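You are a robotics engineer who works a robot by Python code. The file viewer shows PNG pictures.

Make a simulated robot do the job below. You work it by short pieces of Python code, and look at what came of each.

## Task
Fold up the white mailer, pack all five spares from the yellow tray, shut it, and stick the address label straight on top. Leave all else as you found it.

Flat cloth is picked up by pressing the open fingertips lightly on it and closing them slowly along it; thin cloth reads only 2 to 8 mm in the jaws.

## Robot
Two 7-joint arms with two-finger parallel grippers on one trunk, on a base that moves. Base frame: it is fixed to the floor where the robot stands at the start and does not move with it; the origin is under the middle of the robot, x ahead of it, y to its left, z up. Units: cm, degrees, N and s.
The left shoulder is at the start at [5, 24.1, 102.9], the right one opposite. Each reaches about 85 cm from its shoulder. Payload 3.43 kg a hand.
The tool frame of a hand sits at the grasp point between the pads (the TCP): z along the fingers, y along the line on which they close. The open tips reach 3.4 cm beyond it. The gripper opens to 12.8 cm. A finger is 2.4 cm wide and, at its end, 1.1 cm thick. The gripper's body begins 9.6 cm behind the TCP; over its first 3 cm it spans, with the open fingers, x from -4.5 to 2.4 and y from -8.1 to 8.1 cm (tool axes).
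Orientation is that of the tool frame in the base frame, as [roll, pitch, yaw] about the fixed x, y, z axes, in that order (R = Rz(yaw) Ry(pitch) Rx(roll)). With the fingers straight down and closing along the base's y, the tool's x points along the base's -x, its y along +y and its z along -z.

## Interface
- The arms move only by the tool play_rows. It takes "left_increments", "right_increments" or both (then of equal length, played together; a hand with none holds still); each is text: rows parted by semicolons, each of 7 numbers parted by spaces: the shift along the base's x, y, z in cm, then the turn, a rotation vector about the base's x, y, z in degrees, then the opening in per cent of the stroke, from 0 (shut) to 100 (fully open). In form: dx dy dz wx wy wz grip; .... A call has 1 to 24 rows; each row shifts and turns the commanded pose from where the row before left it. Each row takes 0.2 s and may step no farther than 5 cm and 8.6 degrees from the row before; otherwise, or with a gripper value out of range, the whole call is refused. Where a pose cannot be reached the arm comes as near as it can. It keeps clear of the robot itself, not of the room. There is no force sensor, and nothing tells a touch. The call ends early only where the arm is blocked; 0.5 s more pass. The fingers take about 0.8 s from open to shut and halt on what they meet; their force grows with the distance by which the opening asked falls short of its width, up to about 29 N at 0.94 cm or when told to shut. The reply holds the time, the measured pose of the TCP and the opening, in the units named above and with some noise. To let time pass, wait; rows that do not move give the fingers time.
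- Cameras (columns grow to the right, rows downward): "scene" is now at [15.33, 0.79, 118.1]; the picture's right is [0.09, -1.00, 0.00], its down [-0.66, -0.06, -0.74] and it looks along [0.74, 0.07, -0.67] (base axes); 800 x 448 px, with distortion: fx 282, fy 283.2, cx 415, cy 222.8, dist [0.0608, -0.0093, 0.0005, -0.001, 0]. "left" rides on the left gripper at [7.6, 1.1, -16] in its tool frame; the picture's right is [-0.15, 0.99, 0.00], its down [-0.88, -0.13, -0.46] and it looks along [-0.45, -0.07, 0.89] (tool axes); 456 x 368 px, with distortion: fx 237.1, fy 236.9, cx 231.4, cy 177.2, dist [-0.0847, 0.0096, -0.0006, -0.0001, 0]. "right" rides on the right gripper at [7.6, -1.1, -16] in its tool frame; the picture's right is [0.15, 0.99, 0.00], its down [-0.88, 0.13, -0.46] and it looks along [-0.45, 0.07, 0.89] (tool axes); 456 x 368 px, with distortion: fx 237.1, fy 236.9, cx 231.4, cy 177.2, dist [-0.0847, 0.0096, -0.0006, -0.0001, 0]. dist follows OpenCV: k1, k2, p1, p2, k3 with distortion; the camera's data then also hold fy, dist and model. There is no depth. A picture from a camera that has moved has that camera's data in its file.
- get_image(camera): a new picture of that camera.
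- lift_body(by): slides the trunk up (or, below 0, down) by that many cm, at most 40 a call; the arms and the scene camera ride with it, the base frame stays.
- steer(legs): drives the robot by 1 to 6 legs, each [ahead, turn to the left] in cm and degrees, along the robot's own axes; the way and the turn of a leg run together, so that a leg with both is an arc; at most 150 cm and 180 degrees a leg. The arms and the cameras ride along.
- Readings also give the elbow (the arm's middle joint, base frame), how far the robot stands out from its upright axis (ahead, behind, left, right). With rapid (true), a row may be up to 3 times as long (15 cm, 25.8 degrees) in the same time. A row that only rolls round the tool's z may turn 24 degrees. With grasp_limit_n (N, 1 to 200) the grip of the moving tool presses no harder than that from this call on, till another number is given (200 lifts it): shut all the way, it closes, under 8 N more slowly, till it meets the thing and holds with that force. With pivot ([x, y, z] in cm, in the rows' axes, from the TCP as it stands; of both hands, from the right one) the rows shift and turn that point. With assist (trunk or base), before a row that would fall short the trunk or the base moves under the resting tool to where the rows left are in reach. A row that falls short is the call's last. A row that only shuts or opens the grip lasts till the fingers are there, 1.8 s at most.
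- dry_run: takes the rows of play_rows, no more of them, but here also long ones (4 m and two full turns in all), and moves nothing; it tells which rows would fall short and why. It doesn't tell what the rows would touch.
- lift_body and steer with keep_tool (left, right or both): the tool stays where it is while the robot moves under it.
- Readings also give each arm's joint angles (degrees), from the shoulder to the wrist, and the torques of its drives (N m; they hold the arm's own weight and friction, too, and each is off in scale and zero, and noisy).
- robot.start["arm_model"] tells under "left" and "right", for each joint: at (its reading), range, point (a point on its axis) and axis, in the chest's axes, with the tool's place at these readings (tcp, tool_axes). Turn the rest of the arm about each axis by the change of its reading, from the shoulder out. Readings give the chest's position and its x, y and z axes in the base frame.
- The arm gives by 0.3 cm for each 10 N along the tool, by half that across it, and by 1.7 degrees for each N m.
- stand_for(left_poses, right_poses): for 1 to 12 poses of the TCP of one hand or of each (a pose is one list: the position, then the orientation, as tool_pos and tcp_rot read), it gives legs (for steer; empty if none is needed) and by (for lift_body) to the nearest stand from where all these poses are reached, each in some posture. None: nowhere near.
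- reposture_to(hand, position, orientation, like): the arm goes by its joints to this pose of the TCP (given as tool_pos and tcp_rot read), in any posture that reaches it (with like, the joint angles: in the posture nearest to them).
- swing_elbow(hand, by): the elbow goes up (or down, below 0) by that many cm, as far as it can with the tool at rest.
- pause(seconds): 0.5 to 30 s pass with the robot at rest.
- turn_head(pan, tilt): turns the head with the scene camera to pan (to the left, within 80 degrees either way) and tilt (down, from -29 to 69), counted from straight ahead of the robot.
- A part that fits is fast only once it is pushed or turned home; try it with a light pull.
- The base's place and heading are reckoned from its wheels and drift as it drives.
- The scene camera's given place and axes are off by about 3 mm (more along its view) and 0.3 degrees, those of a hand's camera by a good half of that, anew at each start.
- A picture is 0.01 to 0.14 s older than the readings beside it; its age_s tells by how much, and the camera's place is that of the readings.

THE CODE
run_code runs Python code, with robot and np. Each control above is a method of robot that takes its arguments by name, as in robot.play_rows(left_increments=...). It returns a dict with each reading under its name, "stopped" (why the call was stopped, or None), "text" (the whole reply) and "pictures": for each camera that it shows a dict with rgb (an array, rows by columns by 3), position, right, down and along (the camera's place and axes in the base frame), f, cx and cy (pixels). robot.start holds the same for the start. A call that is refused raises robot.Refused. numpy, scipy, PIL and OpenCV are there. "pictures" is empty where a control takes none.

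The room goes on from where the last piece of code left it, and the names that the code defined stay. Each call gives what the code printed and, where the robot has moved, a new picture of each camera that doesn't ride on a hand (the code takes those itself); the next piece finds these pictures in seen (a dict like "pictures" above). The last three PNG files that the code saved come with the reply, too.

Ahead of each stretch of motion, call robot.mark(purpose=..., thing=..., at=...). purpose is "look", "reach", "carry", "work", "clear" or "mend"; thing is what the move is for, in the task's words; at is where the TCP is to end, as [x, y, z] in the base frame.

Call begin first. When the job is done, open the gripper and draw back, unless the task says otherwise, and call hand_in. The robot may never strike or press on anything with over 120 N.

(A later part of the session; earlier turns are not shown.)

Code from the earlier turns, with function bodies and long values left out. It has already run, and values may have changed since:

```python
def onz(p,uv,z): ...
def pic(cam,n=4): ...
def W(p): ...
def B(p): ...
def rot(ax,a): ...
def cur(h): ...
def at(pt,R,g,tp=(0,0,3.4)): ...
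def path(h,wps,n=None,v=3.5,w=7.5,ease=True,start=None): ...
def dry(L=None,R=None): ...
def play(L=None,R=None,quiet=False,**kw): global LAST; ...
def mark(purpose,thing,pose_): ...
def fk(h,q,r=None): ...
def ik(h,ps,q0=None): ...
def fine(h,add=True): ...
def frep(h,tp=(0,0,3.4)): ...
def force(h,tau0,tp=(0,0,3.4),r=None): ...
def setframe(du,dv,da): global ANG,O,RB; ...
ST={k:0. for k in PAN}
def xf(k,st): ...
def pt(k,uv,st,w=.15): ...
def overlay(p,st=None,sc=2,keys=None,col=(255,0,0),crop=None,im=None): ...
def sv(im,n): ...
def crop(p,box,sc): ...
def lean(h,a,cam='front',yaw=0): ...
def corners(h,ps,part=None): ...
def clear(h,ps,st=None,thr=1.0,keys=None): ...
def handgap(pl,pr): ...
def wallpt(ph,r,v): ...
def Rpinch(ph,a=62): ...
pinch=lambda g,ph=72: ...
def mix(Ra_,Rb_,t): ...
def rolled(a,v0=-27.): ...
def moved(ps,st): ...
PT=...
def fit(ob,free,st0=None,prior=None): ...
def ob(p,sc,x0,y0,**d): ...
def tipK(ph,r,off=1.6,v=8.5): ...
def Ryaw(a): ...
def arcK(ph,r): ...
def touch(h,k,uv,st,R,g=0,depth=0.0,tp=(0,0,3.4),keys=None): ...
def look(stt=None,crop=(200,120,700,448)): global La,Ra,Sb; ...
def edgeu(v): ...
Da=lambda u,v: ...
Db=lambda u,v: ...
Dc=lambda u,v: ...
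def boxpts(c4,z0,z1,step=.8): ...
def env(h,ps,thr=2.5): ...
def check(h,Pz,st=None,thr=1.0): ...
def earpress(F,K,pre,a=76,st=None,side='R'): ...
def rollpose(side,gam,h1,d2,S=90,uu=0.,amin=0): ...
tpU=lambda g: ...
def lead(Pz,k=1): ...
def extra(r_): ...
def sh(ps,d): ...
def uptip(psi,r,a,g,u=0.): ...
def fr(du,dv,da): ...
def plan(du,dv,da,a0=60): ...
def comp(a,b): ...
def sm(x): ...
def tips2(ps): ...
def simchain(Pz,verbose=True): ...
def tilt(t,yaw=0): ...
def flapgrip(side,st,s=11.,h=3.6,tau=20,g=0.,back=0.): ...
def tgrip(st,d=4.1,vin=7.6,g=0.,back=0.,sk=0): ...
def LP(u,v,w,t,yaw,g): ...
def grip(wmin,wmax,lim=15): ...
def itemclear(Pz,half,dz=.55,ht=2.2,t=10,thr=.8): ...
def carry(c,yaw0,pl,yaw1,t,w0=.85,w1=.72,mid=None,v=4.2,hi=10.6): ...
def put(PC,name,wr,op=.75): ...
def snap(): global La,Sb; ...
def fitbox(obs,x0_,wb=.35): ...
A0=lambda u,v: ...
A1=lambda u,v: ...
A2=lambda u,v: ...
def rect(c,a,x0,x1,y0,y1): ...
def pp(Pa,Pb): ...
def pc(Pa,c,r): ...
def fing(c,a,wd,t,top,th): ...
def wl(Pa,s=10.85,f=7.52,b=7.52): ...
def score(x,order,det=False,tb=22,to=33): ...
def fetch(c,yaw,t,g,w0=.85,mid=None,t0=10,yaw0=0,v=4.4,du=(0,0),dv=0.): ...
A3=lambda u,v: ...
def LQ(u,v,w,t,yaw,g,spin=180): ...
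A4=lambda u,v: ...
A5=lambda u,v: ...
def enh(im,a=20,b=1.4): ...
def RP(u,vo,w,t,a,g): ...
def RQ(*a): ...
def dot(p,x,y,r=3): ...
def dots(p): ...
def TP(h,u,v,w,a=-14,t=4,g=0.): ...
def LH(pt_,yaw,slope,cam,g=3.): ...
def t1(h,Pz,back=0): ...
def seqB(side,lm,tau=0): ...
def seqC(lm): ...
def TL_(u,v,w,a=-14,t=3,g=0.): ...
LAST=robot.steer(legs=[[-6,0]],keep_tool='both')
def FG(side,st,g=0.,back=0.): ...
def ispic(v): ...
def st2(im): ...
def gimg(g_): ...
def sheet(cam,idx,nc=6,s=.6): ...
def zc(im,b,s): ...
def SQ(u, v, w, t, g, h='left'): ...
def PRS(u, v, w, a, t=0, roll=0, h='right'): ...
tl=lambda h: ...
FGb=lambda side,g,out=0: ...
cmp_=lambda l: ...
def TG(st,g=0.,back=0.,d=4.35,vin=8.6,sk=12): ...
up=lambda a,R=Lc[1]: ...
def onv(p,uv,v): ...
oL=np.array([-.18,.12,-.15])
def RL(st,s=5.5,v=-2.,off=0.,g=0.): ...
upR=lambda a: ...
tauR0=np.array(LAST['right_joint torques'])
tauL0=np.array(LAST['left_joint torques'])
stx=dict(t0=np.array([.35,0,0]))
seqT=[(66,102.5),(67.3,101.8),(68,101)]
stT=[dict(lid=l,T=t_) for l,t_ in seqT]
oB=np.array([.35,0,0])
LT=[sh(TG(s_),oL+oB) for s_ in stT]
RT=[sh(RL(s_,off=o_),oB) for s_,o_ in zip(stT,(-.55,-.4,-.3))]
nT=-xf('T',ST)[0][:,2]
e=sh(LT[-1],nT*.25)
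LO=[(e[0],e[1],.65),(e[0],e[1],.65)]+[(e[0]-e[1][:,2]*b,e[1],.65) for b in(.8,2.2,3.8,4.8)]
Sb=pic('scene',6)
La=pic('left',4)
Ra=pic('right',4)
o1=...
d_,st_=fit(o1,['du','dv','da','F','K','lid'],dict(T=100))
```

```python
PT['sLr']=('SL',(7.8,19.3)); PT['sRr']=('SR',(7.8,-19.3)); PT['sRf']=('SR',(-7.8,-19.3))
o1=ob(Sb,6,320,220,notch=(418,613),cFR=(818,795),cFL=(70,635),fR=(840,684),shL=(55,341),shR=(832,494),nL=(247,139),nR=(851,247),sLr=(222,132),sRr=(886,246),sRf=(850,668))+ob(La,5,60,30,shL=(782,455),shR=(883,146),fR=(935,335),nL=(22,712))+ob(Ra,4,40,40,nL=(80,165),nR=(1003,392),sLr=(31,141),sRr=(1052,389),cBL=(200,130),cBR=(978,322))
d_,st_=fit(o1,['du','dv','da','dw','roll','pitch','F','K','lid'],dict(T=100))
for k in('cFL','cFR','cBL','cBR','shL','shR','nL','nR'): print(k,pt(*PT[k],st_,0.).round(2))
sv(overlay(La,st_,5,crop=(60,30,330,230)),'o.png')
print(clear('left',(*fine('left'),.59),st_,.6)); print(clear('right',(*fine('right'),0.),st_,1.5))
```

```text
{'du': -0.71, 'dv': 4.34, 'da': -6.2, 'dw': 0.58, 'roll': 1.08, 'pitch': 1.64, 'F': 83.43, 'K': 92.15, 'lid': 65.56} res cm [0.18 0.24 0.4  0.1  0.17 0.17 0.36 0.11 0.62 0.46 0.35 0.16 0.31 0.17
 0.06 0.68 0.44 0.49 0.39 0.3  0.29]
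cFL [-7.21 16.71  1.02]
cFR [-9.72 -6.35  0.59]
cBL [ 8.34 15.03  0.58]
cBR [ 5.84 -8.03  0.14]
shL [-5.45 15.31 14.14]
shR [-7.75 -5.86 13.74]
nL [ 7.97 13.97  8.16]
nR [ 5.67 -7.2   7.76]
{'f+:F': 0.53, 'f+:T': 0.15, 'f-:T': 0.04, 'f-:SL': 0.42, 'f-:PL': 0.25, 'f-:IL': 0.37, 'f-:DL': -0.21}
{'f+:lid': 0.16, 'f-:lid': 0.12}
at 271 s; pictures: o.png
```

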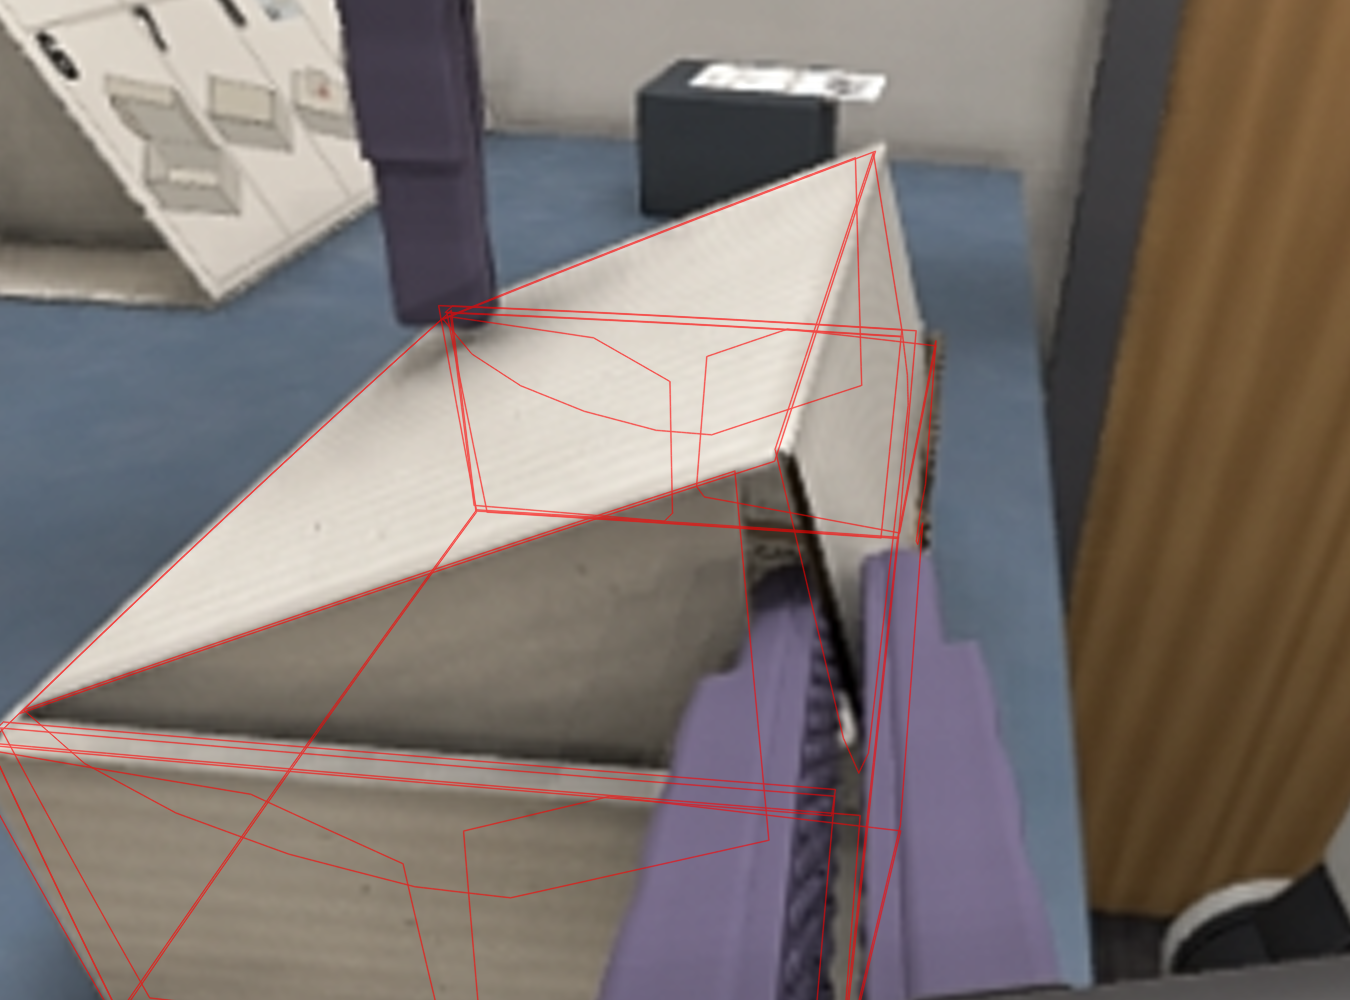

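```python
Lc=cur('left'); Rc0=cur('right'); tipL=Lc[0]+Lc[1][:,2]*3.4
Ry_=rot((0,0,1),-6.)@Lc[1]; vb=rot((0,0,1),-6.2)@[0,1,0]; nT=rot((0,0,1),-6.2)@(-xf('T',ST)[0][:,2])
a1=at(tipL+[0,0,-.55],mix(Lc[1],Ry_,.5),.65); a2=at(tipL+[0,0,-1.08],Ry_,.65); a3=(a2[0]+nT*.2,Ry_,1.05)
LT=[a1,a2,a2,a3,a3,a3]; RT=[sh(Rc0,(0,0,-d)) for d in(.15,.5,.8,1.05,1.05,1.05)]
mark('mend','mailer (set it down and free the left fingers)',a3)
play(LT,RT); frep('left'); frep('right'); print('FR',force('right',tauR0),'FL',force('left',tauL0))
Sb=pic('scene',4); La=pic('left',4)
sv(crop(Sb,(300,220,510,365),6),'s.png'); sv(crop(La,(60,30,330,230),5),'l.png')
```

```text
left tcp [-6.21 16.86  9.8 ] err [0.16 0.13 0.35] rot err [ 0.04 -0.22  0.25] w 1.05 q [55.0, 58.6, -80.6, 77.9, -20.2, 74.3, -99.9] tau [9.48, 3.01, 5.39, 1.85, 0.48, 0.25, 0.21]
right tcp [ 4.25 -1.9  12.36] err [0.02 0.1  0.55] rot err [ 0.2  -0.2  -0.06] w 0.0 q [100.3, 3.4, -109.9, 65.6, -72.2, 77.0, 58.9] tau [8.92, -0.96, 2.51, -1.05, 0.1, -0.39, 0.0]
left pt [-6.65 13.48  8.91] err [0.21 0.04 0.15] roterr [ 0.05 -0.3   0.39] w 1.05 tau [9.48, 3.01, 5.39, 1.85, 0.48, 0.25]
right pt [ 4.36 -1.93  8.9 ] err [0.12 0.07 0.5 ] roterr [ 0.14 -0.22 -0.04] w 0.0 tau [8.92, -0.96, 2.51, -1.05, 0.1, -0.39]
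FR [ 0.01 -2.13 12.95] FL [ 1.64 -1.5  -0.08]
at 273 s; pictures: scene, s.png, l.png
```

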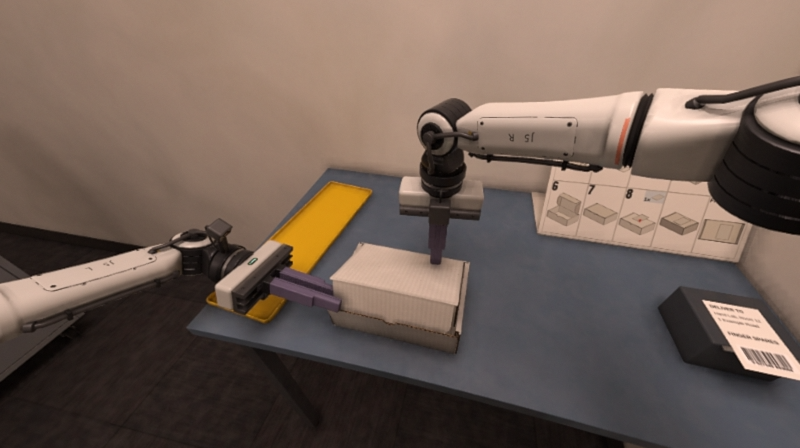

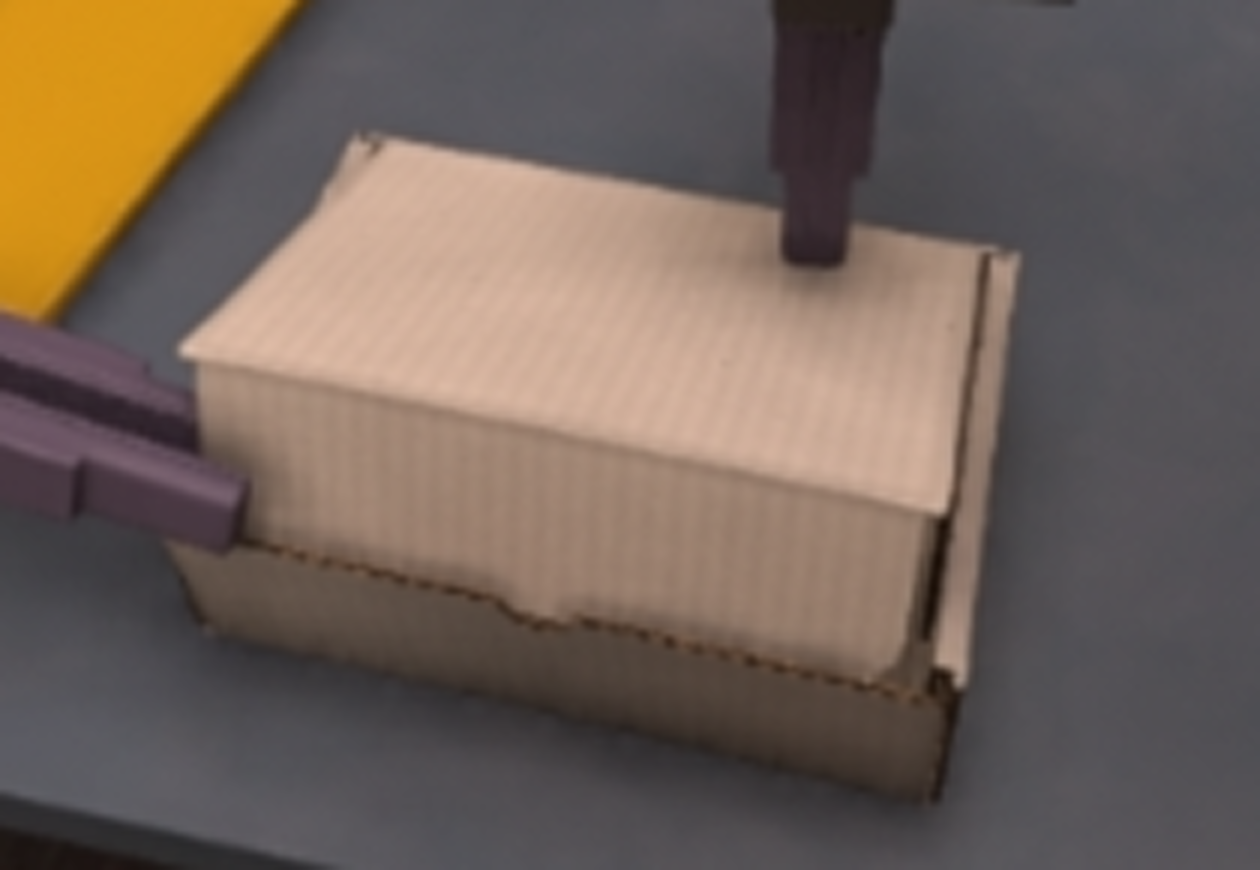

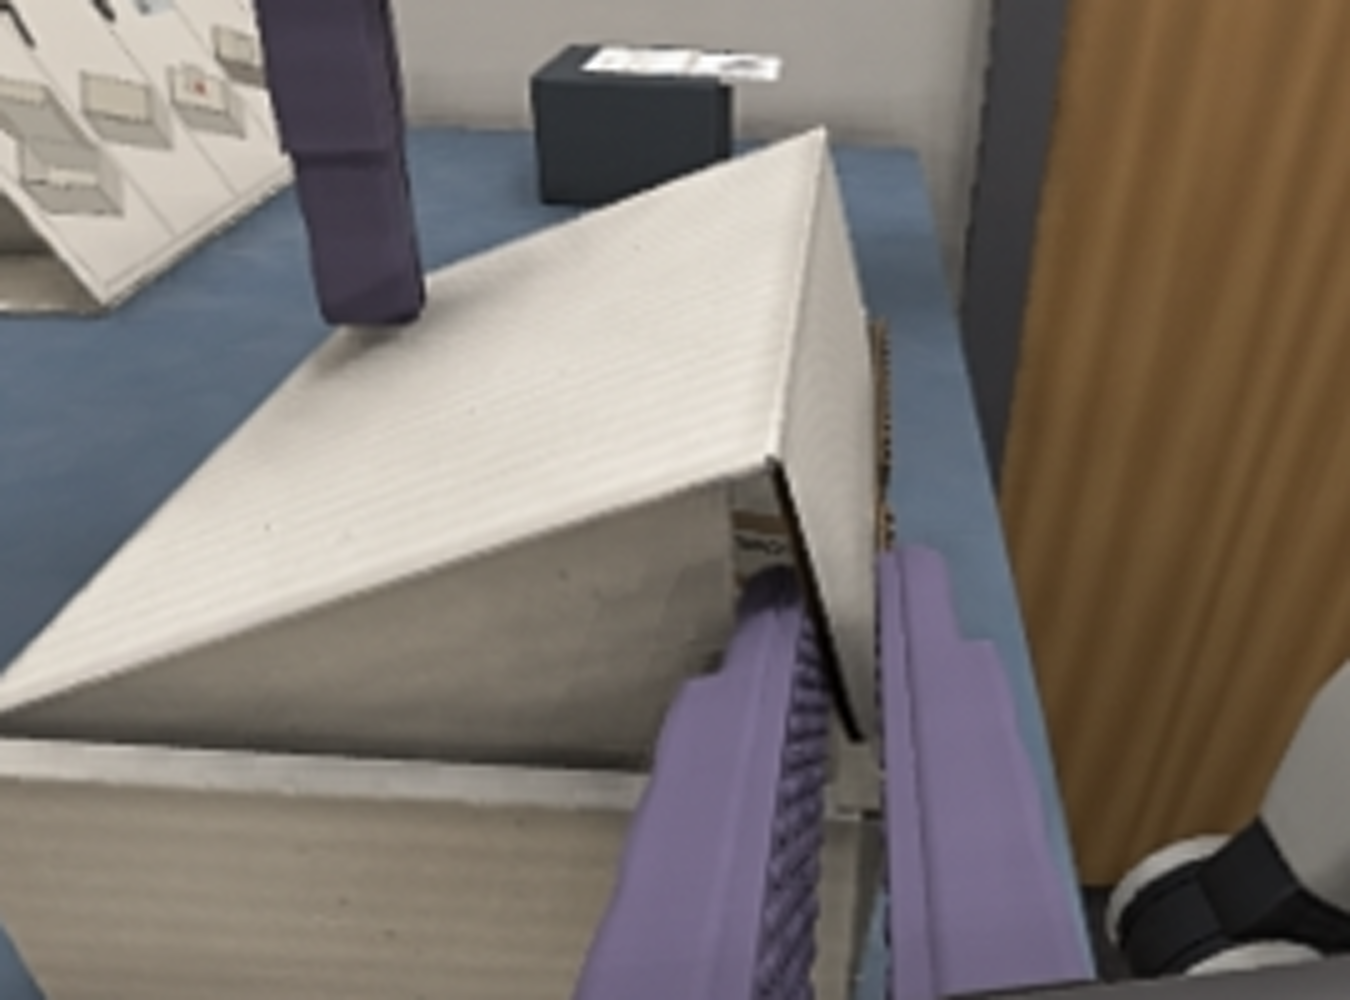

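```python
LO=[sh(a3,vb*d+np.array([0,0,r_])) for d,r_ in((.5,.03),(1.4,.12),(2.4,.25),(3.4,.4),(4.2,.6))]
mark('clear','tuck flap of the mailer',LO[-1])
play(L=LO); frep('left'); frep('right'); print('FR',force('right',tauR0),'FL',force('left',tauL0))
Sb=pic('scene',4); La=pic('left',4); Ra=pic('right',3)
sv(crop(Sb,(300,220,510,365),6),'s.png'); sv(crop(La,(60,30,330,230),5),'l.png'); sv(crop(Ra,(40,40,360,230),4),'r.png')
```

```text
left tcp [-5.72 20.79 10.34] err [ 0.2  -0.11  0.29] rot err [ 0.18 -0.07  0.15] w 1.09 q [57.0, 59.8, -81.9, 72.0, -18.8, 81.4, -101.6] tau [10.32, 5.12, 6.16, 0.99, 0.87, 0.47, 0.22]
right tcp [ 4.16 -1.99 11.64] err [-0.07  0.01 -0.17] rot err [0.1  0.   0.14] w 0.0 q [99.9, 3.4, -110.3, 66.1, -72.6, 76.3, 59.3] tau [15.42, 0.11, 5.16, -1.93, -0.1, -0.07, 0.04]
left pt [-6.17 17.59  9.47] err [ 0.24 -0.02  0.11] roterr [ 0.1  -0.13  0.08] w 1.09 tau [10.32, 5.12, 6.16, 0.99, 0.87, 0.47]
right pt [ 4.15 -1.84  8.28] err [-0.09  0.16 -0.12] roterr [ 0.15 -0.07 -0.05] w 0.0 tau [15.42, 0.11, 5.16, -1.93, -0.1, -0.07]
FR [ 0.28 -0.58 -0.29] FL [ 1.41 -5.73 -2.44]
at 274 s; pictures: scene, s.png, l.png, r.png
```

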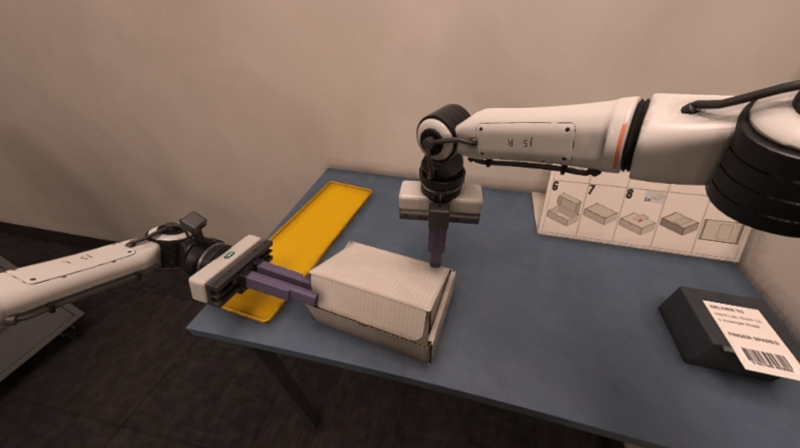

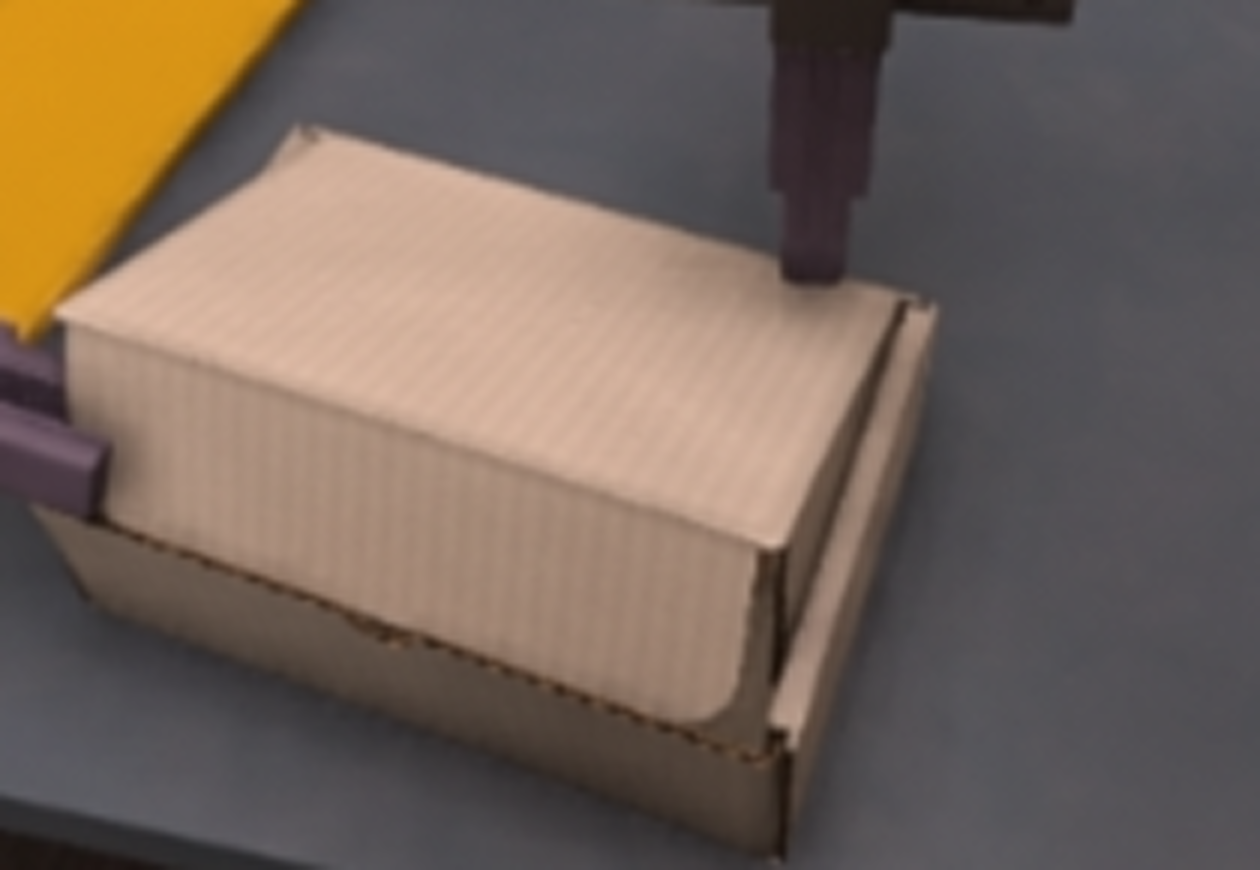

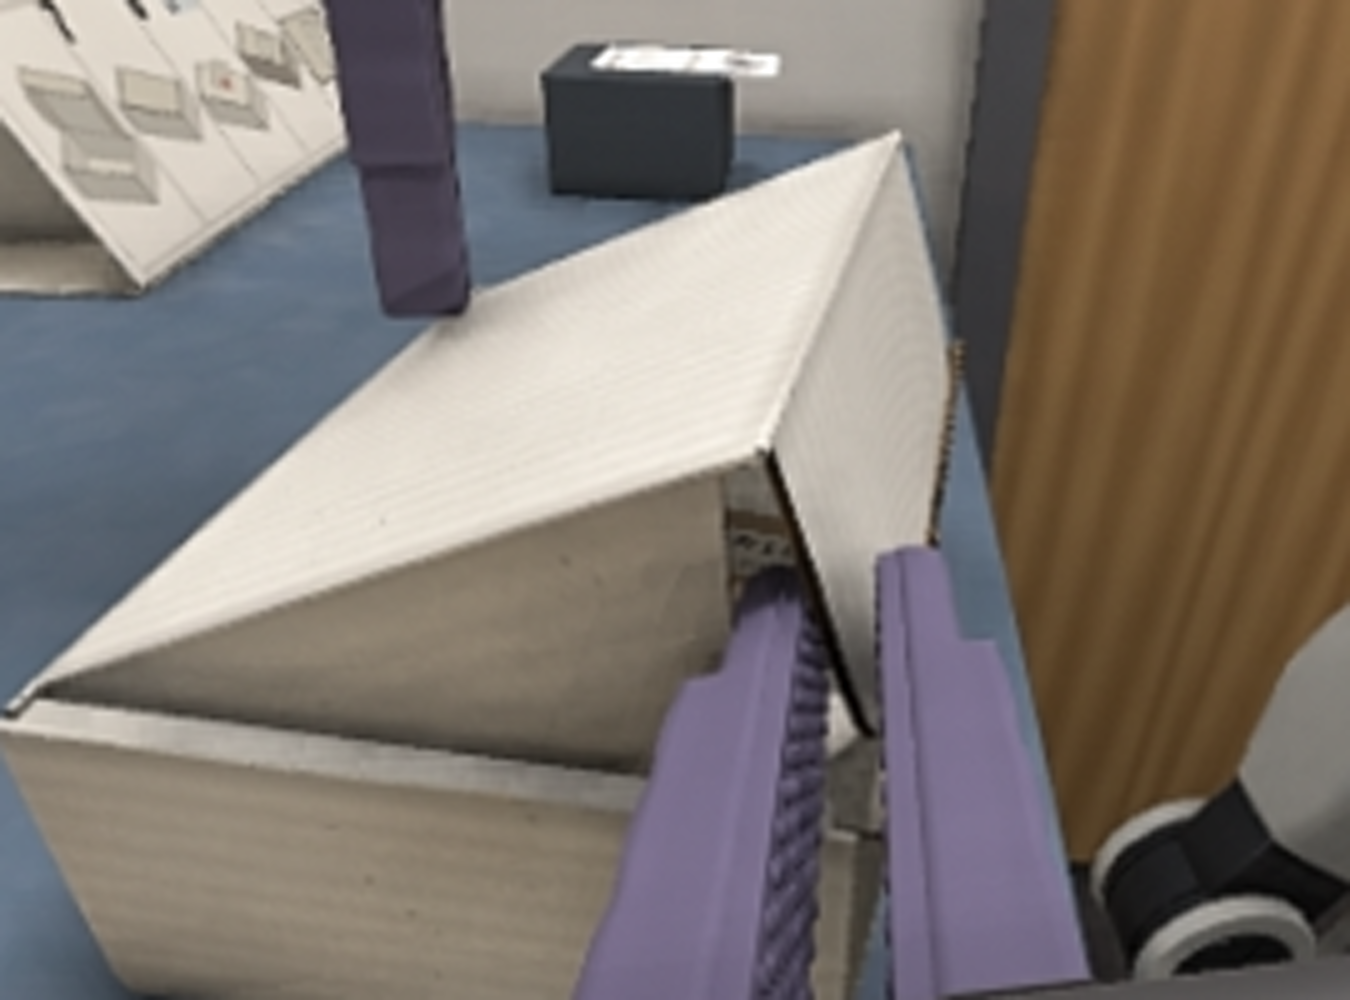

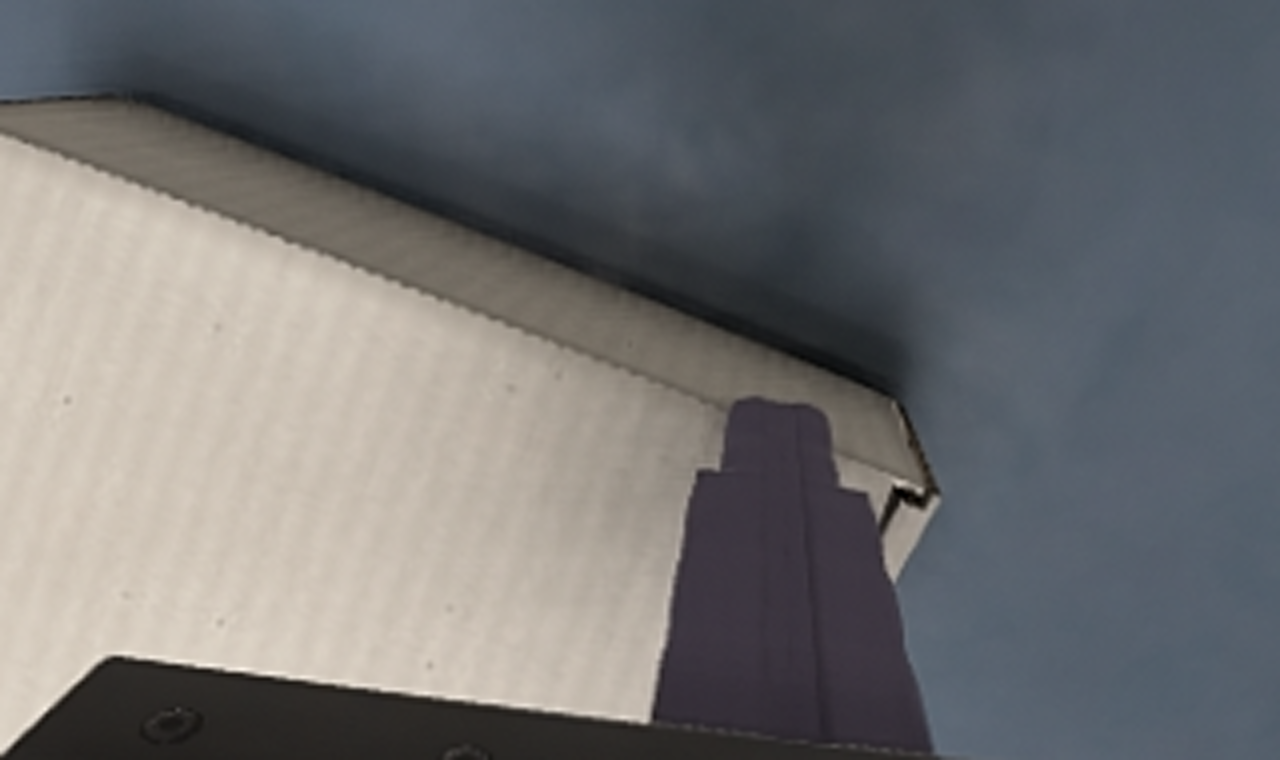

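```python
o1=ob(Sb,6,300,220,notch=(388,640),cFR=(779,858),cFL=(88,603),fR=(782,762),shL=(57,313),shR=(780,545),nL=(325,133),nR=(897,291),sLr=(298,127),sRr=(936,305),sRf=(797,745))+ob(La,5,60,30,shL=(762,452),shR=(897,133),fR=(957,342),nL=(42,688),sLr=(3,714))+ob(Ra,4,40,40,nR=(890,484),sRr=(940,493),cBL=(135,95),cBR=(895,397))
d_,st_=fit(o1,['du','dv','da','dw','roll','pitch','F','K','lid'],dict(T=100))
for k in('cFL','cFR','cBL','cBR','shL','shR','nL','nR'): print(k,pt(*PT[k],st_,0.).round(2))
d2,st2_=fit(o1,['du','dv','da','F','K','lid'],dict(T=100))
print('T tip in box',pt('T',(36.7,0),{**st_,'R0':np.eye(3),'t0':np.zeros(3)}))
sv(overlay(La,st_,5,crop=(60,30,330,230)),'o.png')
print(clear('left',(*fine('left'),1.09),st_,.9))
for uv in[(190,330),(400,382),(640,440)]: print('table edge',B(onz(Sb,uv,78)).round(1))
for uv in[(272,318),(330,245),(371,190)]: print('tray edge',B(onz(Sb,uv,79)).round(1))
sv(crop(La,(190,100,270,200),12),'l.png')
```

```text
{'du': -1.44, 'dv': 7.45, 'da': -13.74, 'dw': 0.03, 'roll': 0.17, 'pitch': -0.23, 'F': 83.69, 'K': 89.68, 'lid': 65.87} res cm [0.13 0.02 0.47 0.09 0.13 0.16 0.17 0.1  0.37 0.51 0.35 0.03 0.26 0.12
 0.1  0.19 0.17 0.37 0.49 0.14]
cFL [-6.26 20.57  0.03]
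cFR [-11.77  -1.97  -0.03]
cBL [ 8.94 16.85  0.1 ]
cBR [ 3.43 -5.69  0.03]
shL [-4.54 19.13 13.74]
shR [-9.6  -1.56 13.68]
nL [ 8.53 15.95  7.69]
nR [ 3.47 -4.74  7.63]
{'du': -1.45, 'dv': 7.43, 'da': -13.77, 'F': 83.47, 'K': 89.86, 'lid': 65.7} res cm [0.12 0.02 0.5  0.1  0.13 0.18 0.23 0.12 0.37 0.51 0.38 0.05 0.26 0.1
 0.17 0.12 0.17 0.35 0.49 0.14]
T tip in box [-7.47  0.    6.91]
{'f+:T': 0.52, 'f-:T': 0.15, 'f-:SL': 0.82, 'f-:PL': 0.62, 'f-:IL': 0.75, 'f-:DL': -0.27}
table edge [-9.8 43.4  0. ]
table edge [-15.3   2.7   0. ]
table edge [-18.5 -32.7   0. ]
tray edge [-6.8 28.9  1. ]
tray edge [13.  24.3  1. ]
tray edge [36.9 19.3  1. ]
at 274 s; pictures: o.png, l.png
```

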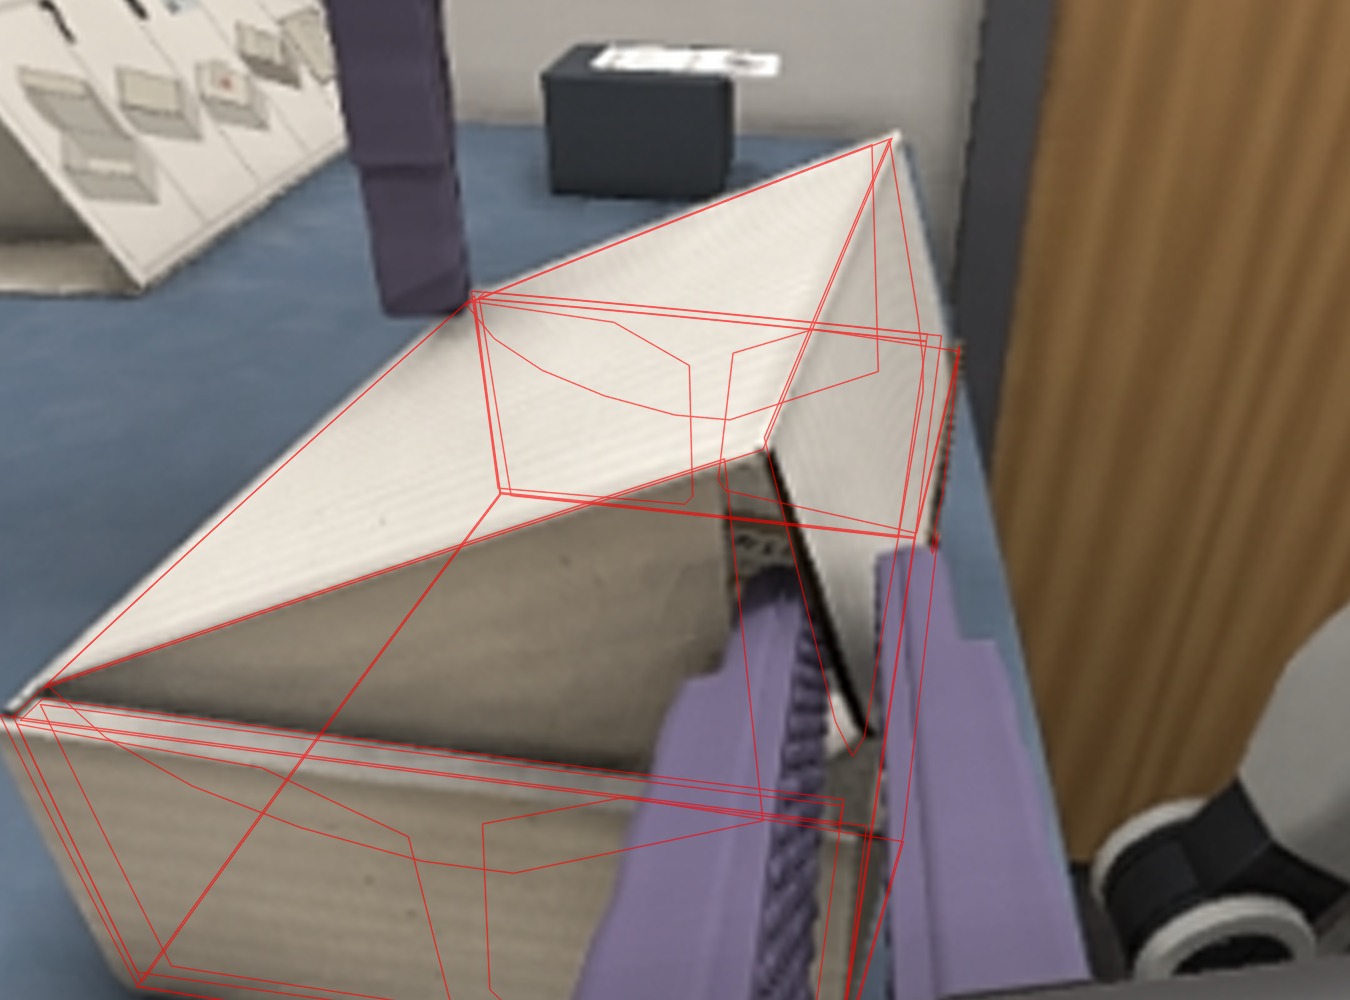

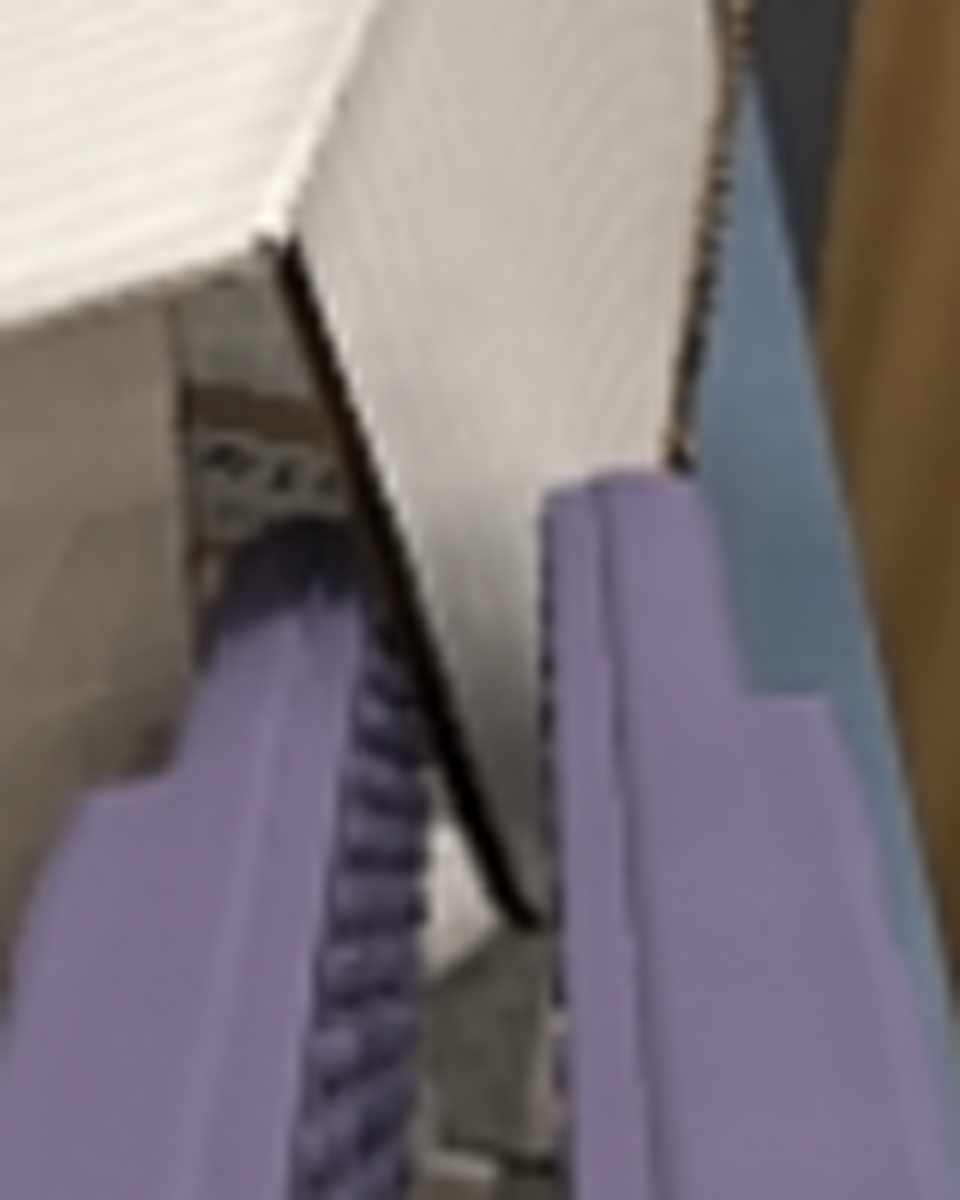

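```python
setframe(-1.44,7.45,-13.75); ST.update(F=84,K=89.8,lid=65.8,T=100)
Rc0=cur('right'); print('R tip',Rc0[0]+Rc0[1][:,2]*3.4,'L tip',cur('left')[0]+cur('left')[1][:,2]*3.4)
def HW(u,v,w,g=9.,a=4): return at((u,v,w),lean('right',a,'under'),g)
hw=HW(.6,-12.5,8.9)
wr_=[at((7.7,-9,10.3),mix(Rc0[1],hw[1],.06),0.),at((6,-14,10.8),mix(Rc0[1],hw[1],.45),2.),at((2,-15,10.3),mix(Rc0[1],hw[1],.88),7.5),HW(.6,-13.3,9.4),hw]
RA=lead(path('right',wr_),1); print(len(RA)); check('right',RA,thr=.8); print(min(handgap(cur('left'),p_) for p_ in RA)); o=dry(R=RA)
q=None
for p_ in RA[::3]:
    q,e=ik('right',p_,q); pts=fk('right',q)[2]; print(q.round(0),round(e,2),'elbow base',W(pts[3]).round(0))
```

```text
R tip [ 7.76 -7.83  8.41] L tip [-7.24  8.69  9.36]
16
right 15 {'f-:lid': 0.63, 'f+:DR': 0.48, 'f-:DR': 0.62}
18.5
every row is in reach
[ 101.    5. -110.   68.  -72.   78.   63.] 0.0 elbow base [ 50.  -6. 121.]
[ 104.   12. -111.   77.  -71.   76.   85.] 0.0 elbow base [ 51. -10. 122.]
[ 107.   17. -113.   84.  -70.   73.  108.] 0.0 elbow base [ 51. -12. 123.]
[ 109.   19. -114.   90.  -70.   70.  131.] 0.0 elbow base [ 51. -14. 124.]
[ 111.   20. -117.   96.  -70.   66.  156.] 0.0 elbow base [ 51. -14. 125.]
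[ 118.   11. -128.   96.  -61.   55.  172.] 0.01 elbow base [ 49. -10. 129.]
at 274 s; pictures: scene
```

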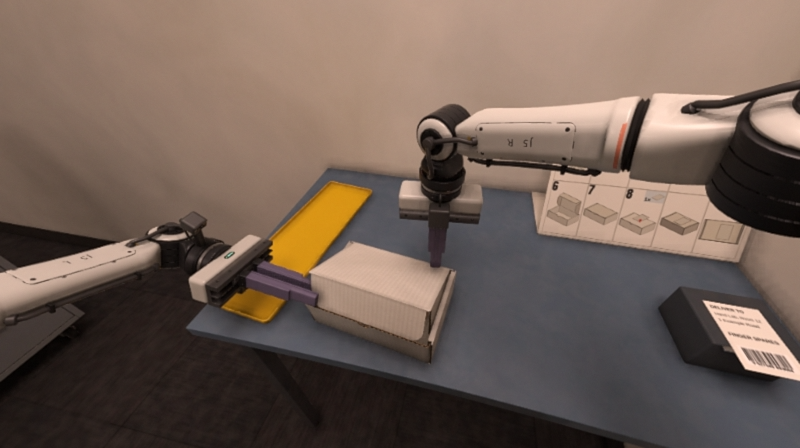

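```python
def HW(u,v,w,g=9.,a=4): return at((u,v,w),lean('right',a,'top'),g)
hw=HW(.6,-12.55,8.7)
wr_=[at((7.7,-9,10.3),mix(Rc0[1],hw[1],.06),0.),at((6,-14,10.6),mix(Rc0[1],hw[1],.45),2.),at((2,-15,10.),mix(Rc0[1],hw[1],.88),7.5),HW(.6,-13.4,9.2),hw]
RA=lead(path('right',wr_),1); print(len(RA)); check('right',RA,thr=.8); print(min(handgap(cur('left'),p_) for p_ in RA)); o=dry(R=RA)
if 'short' not in o['text']:
    mark('mend','mailer (hold it by the right wall)',hw)
    play(R=RA); frep('right'); tauR0=np.array(LAST['right_joint torques']); tauL0=np.array(LAST['left_joint torques'])
    Sb=pic('scene',4); Ra=pic('right',3)
    sv(overlay(Sb,None,8,crop=(380,235,490,370)),'s.png'); sv(np.vstack([overlay(Ra,None,3,crop=(40,20,420,230)),crop(Ra,(40,20,420,230),3)]),'r.png')
```

```text
12
right 11 {'f+:lid': 0.64, 'f+:DR': 0.6, 'f-:DR': 0.51}
19.1
every row is in reach
left tcp [-7.33 11.92 10.33] err [ 0.22 -0.08  0.28] rot err [ 0.19 -0.03  0.15] w 1.08 q [57.0, 59.8, -81.9, 72.0, -18.8, 81.4, -101.6] tau [9.96, 4.52, 5.98, 0.41, 0.78, 0.43, 0.17]
right tcp [  0.54 -12.89  12.21] err [-0.06 -0.1   0.12] rot err [-0.2  -0.1   0.19] w 9.0 q [100.2, 19.1, -105.2, 96.3, -81.4, 73.6, -0.8] tau [13.44, 0.68, 6.59, -1.05, 0.02, -0.07, -0.04]
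right pt [  0.52 -12.57   8.67] err [-0.08 -0.02 -0.03] roterr [-0.24  0.12  0.08] w 9.0 tau [13.44, 0.68, 6.59, -1.05, 0.02, -0.07]
at 278 s; pictures: scene, s.png, r.png
```

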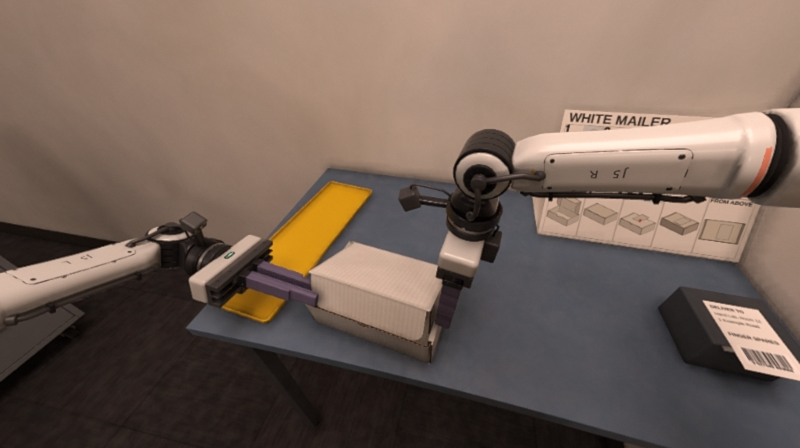

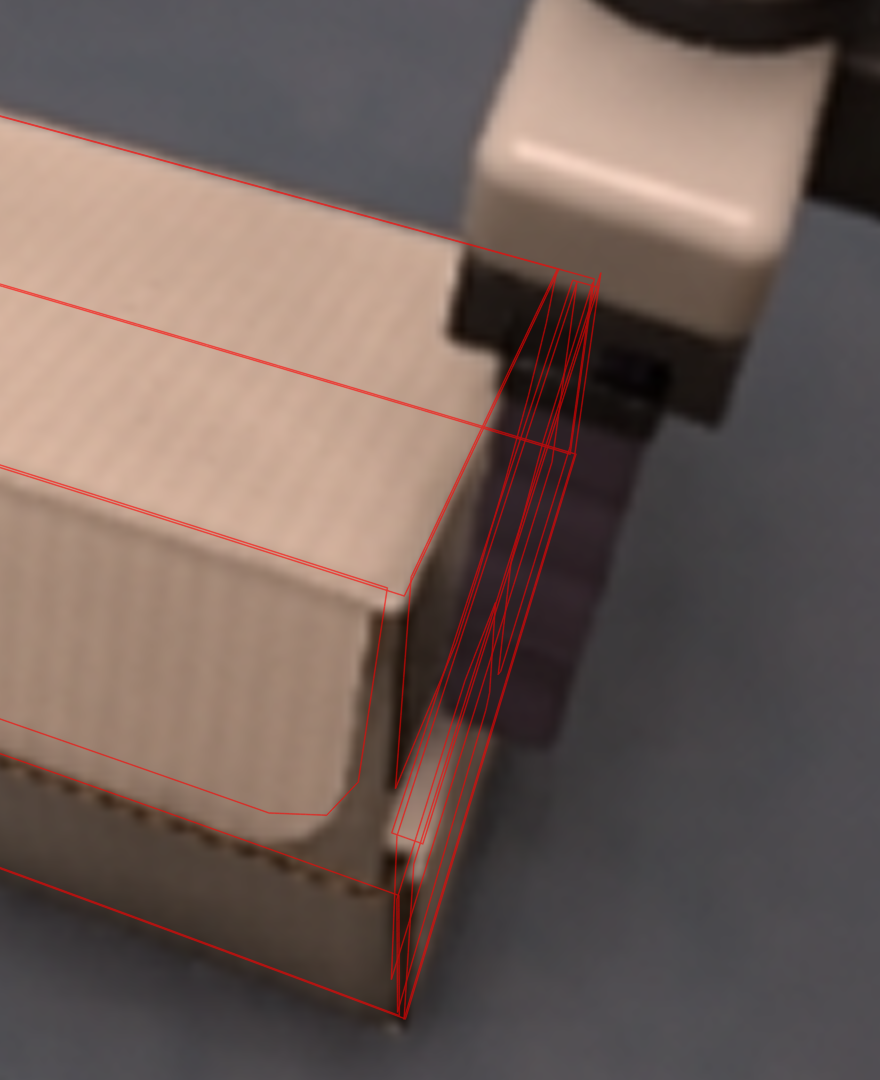

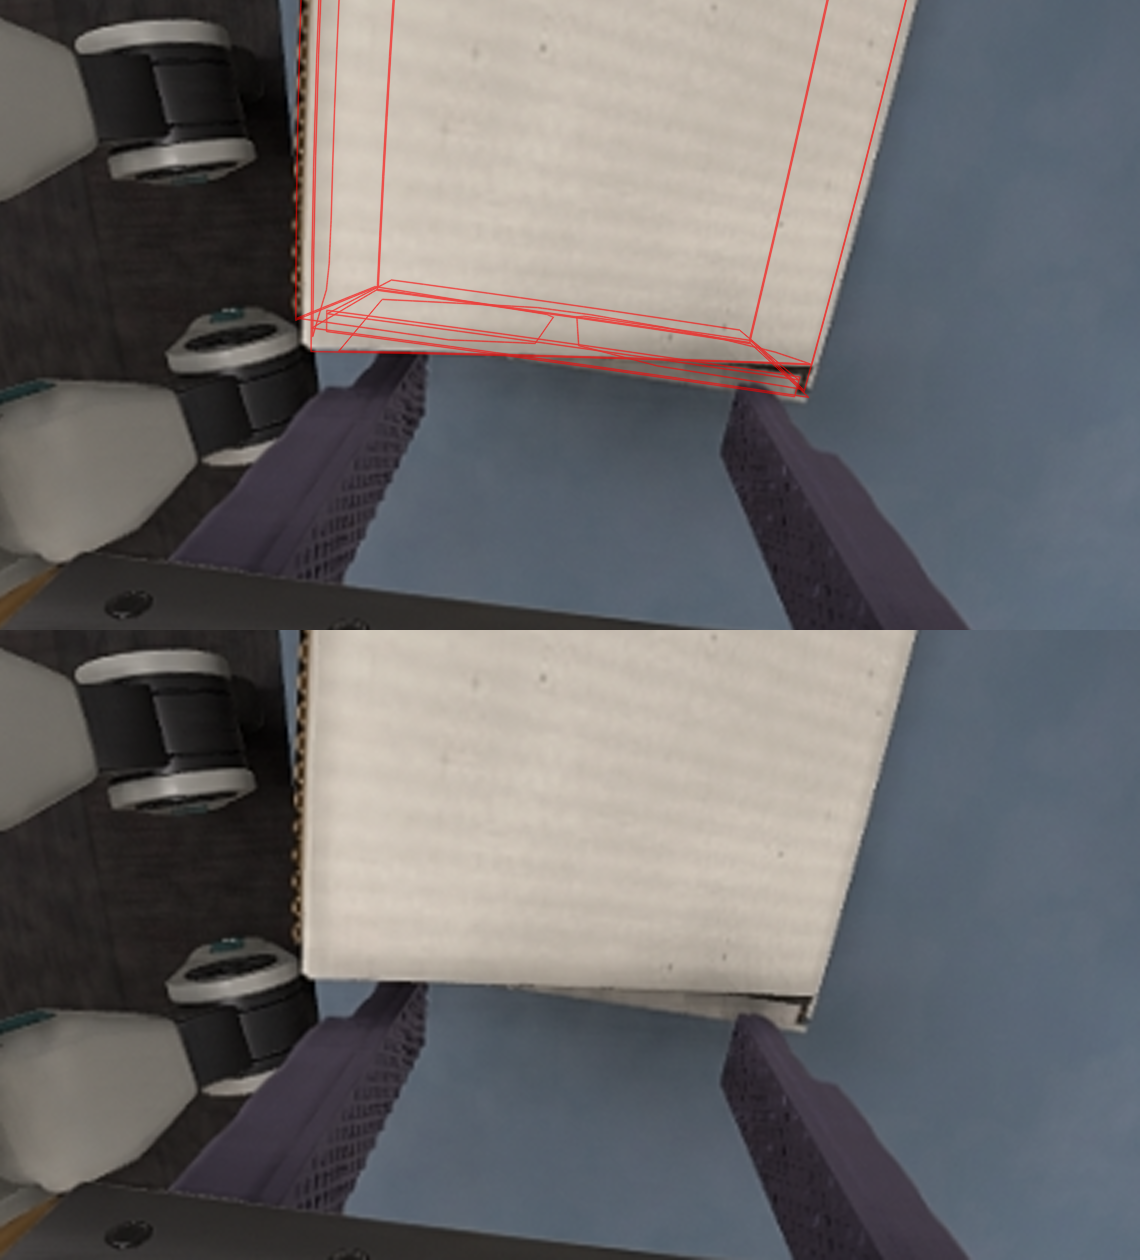

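```python
Lc=cur('left'); tipL=Lc[0]+Lc[1][:,2]*3.4; print(Lc[1].round(2))
zz=Lc[1][:,2]; yaw_=np.degrees(np.arctan2(zz[0],-zz[1])); print('yaw off',yaw_)
Ry_=rot((0,0,1),-7.6)@Lc[1]; piv=(0,0,1.7); pv=Lc[0]+Lc[1]@piv
b1=at(pv+[0,0,-.1],mix(Lc[1],Ry_,.5),1.05,piv); b2=at(pv+[.05,0,-.45],Ry_,1.05,piv)
RT=[HW(.6,-12.5,w_) for w_ in(8.0,7.3,6.7,6.4,6.4,6.4,6.4,6.4)]
LT=[Lc,Lc,Lc,b1,b2,b2,sh(b2,(0,.45,.05)),sh(b2,(0,1.,.1))]
mark('mend','mailer (hold it and free the left fingers)',LT[-1])
play(LT,RT); frep('left'); frep('right'); print('FR',force('right',tauR0),'FL',force('left',tauL0))
Sb=pic('scene',4); La=pic('left',4)
sv(overlay(Sb,dict(lid=67.5),6,crop=(280,220,490,375)),'s.png'); sv(crop(La,(130,50,300,220),6),'l.png')
```

```text
[[ 0.22 -0.97  0.09]
 [-0.18 -0.13 -0.97]
 [ 0.96  0.2  -0.2 ]]
yaw off 5.2818636725463275
left tcp [-7.17 13.02  9.89] err [0.11 0.01 0.19] rot err [ 0.02 -0.02 -0.13] w 1.03 q [59.5, 52.3, -82.4, 59.2, -22.2, 93.9, -103.3] tau [11.91, 3.49, 5.56, 0.22, 0.74, 0.33, 0.19]
right tcp [  0.41 -12.59  10.87] err [-0.19  0.15  1.08] rot err [ 0.6  -0.1   0.09] w 9.0 q [99.6, 19.0, -106.7, 96.2, -82.1, 71.1, -0.9] tau [5.98, -0.95, 0.35, -0.92, -0.58, -0.53, 0.07]
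left pt [-7.28  9.77  9.07] err [0.13 0.09 0.06] roterr [-0.01 -0.06 -0.11] w 1.03 tau [11.91, 3.49, 5.56, 0.22, 0.74, 0.33]
right pt [  0.47 -12.46   7.57] err [-0.13  0.04  1.17] roterr [ 0.54 -0.05  0.12] w 9.0 tau [5.98, -0.95, 0.35, -0.92, -0.58, -0.53]
FR [-2.21 -3.64 21.76] FL [-1.27  0.85 -0.48]
at 280 s; pictures: scene, s.png, l.png
```

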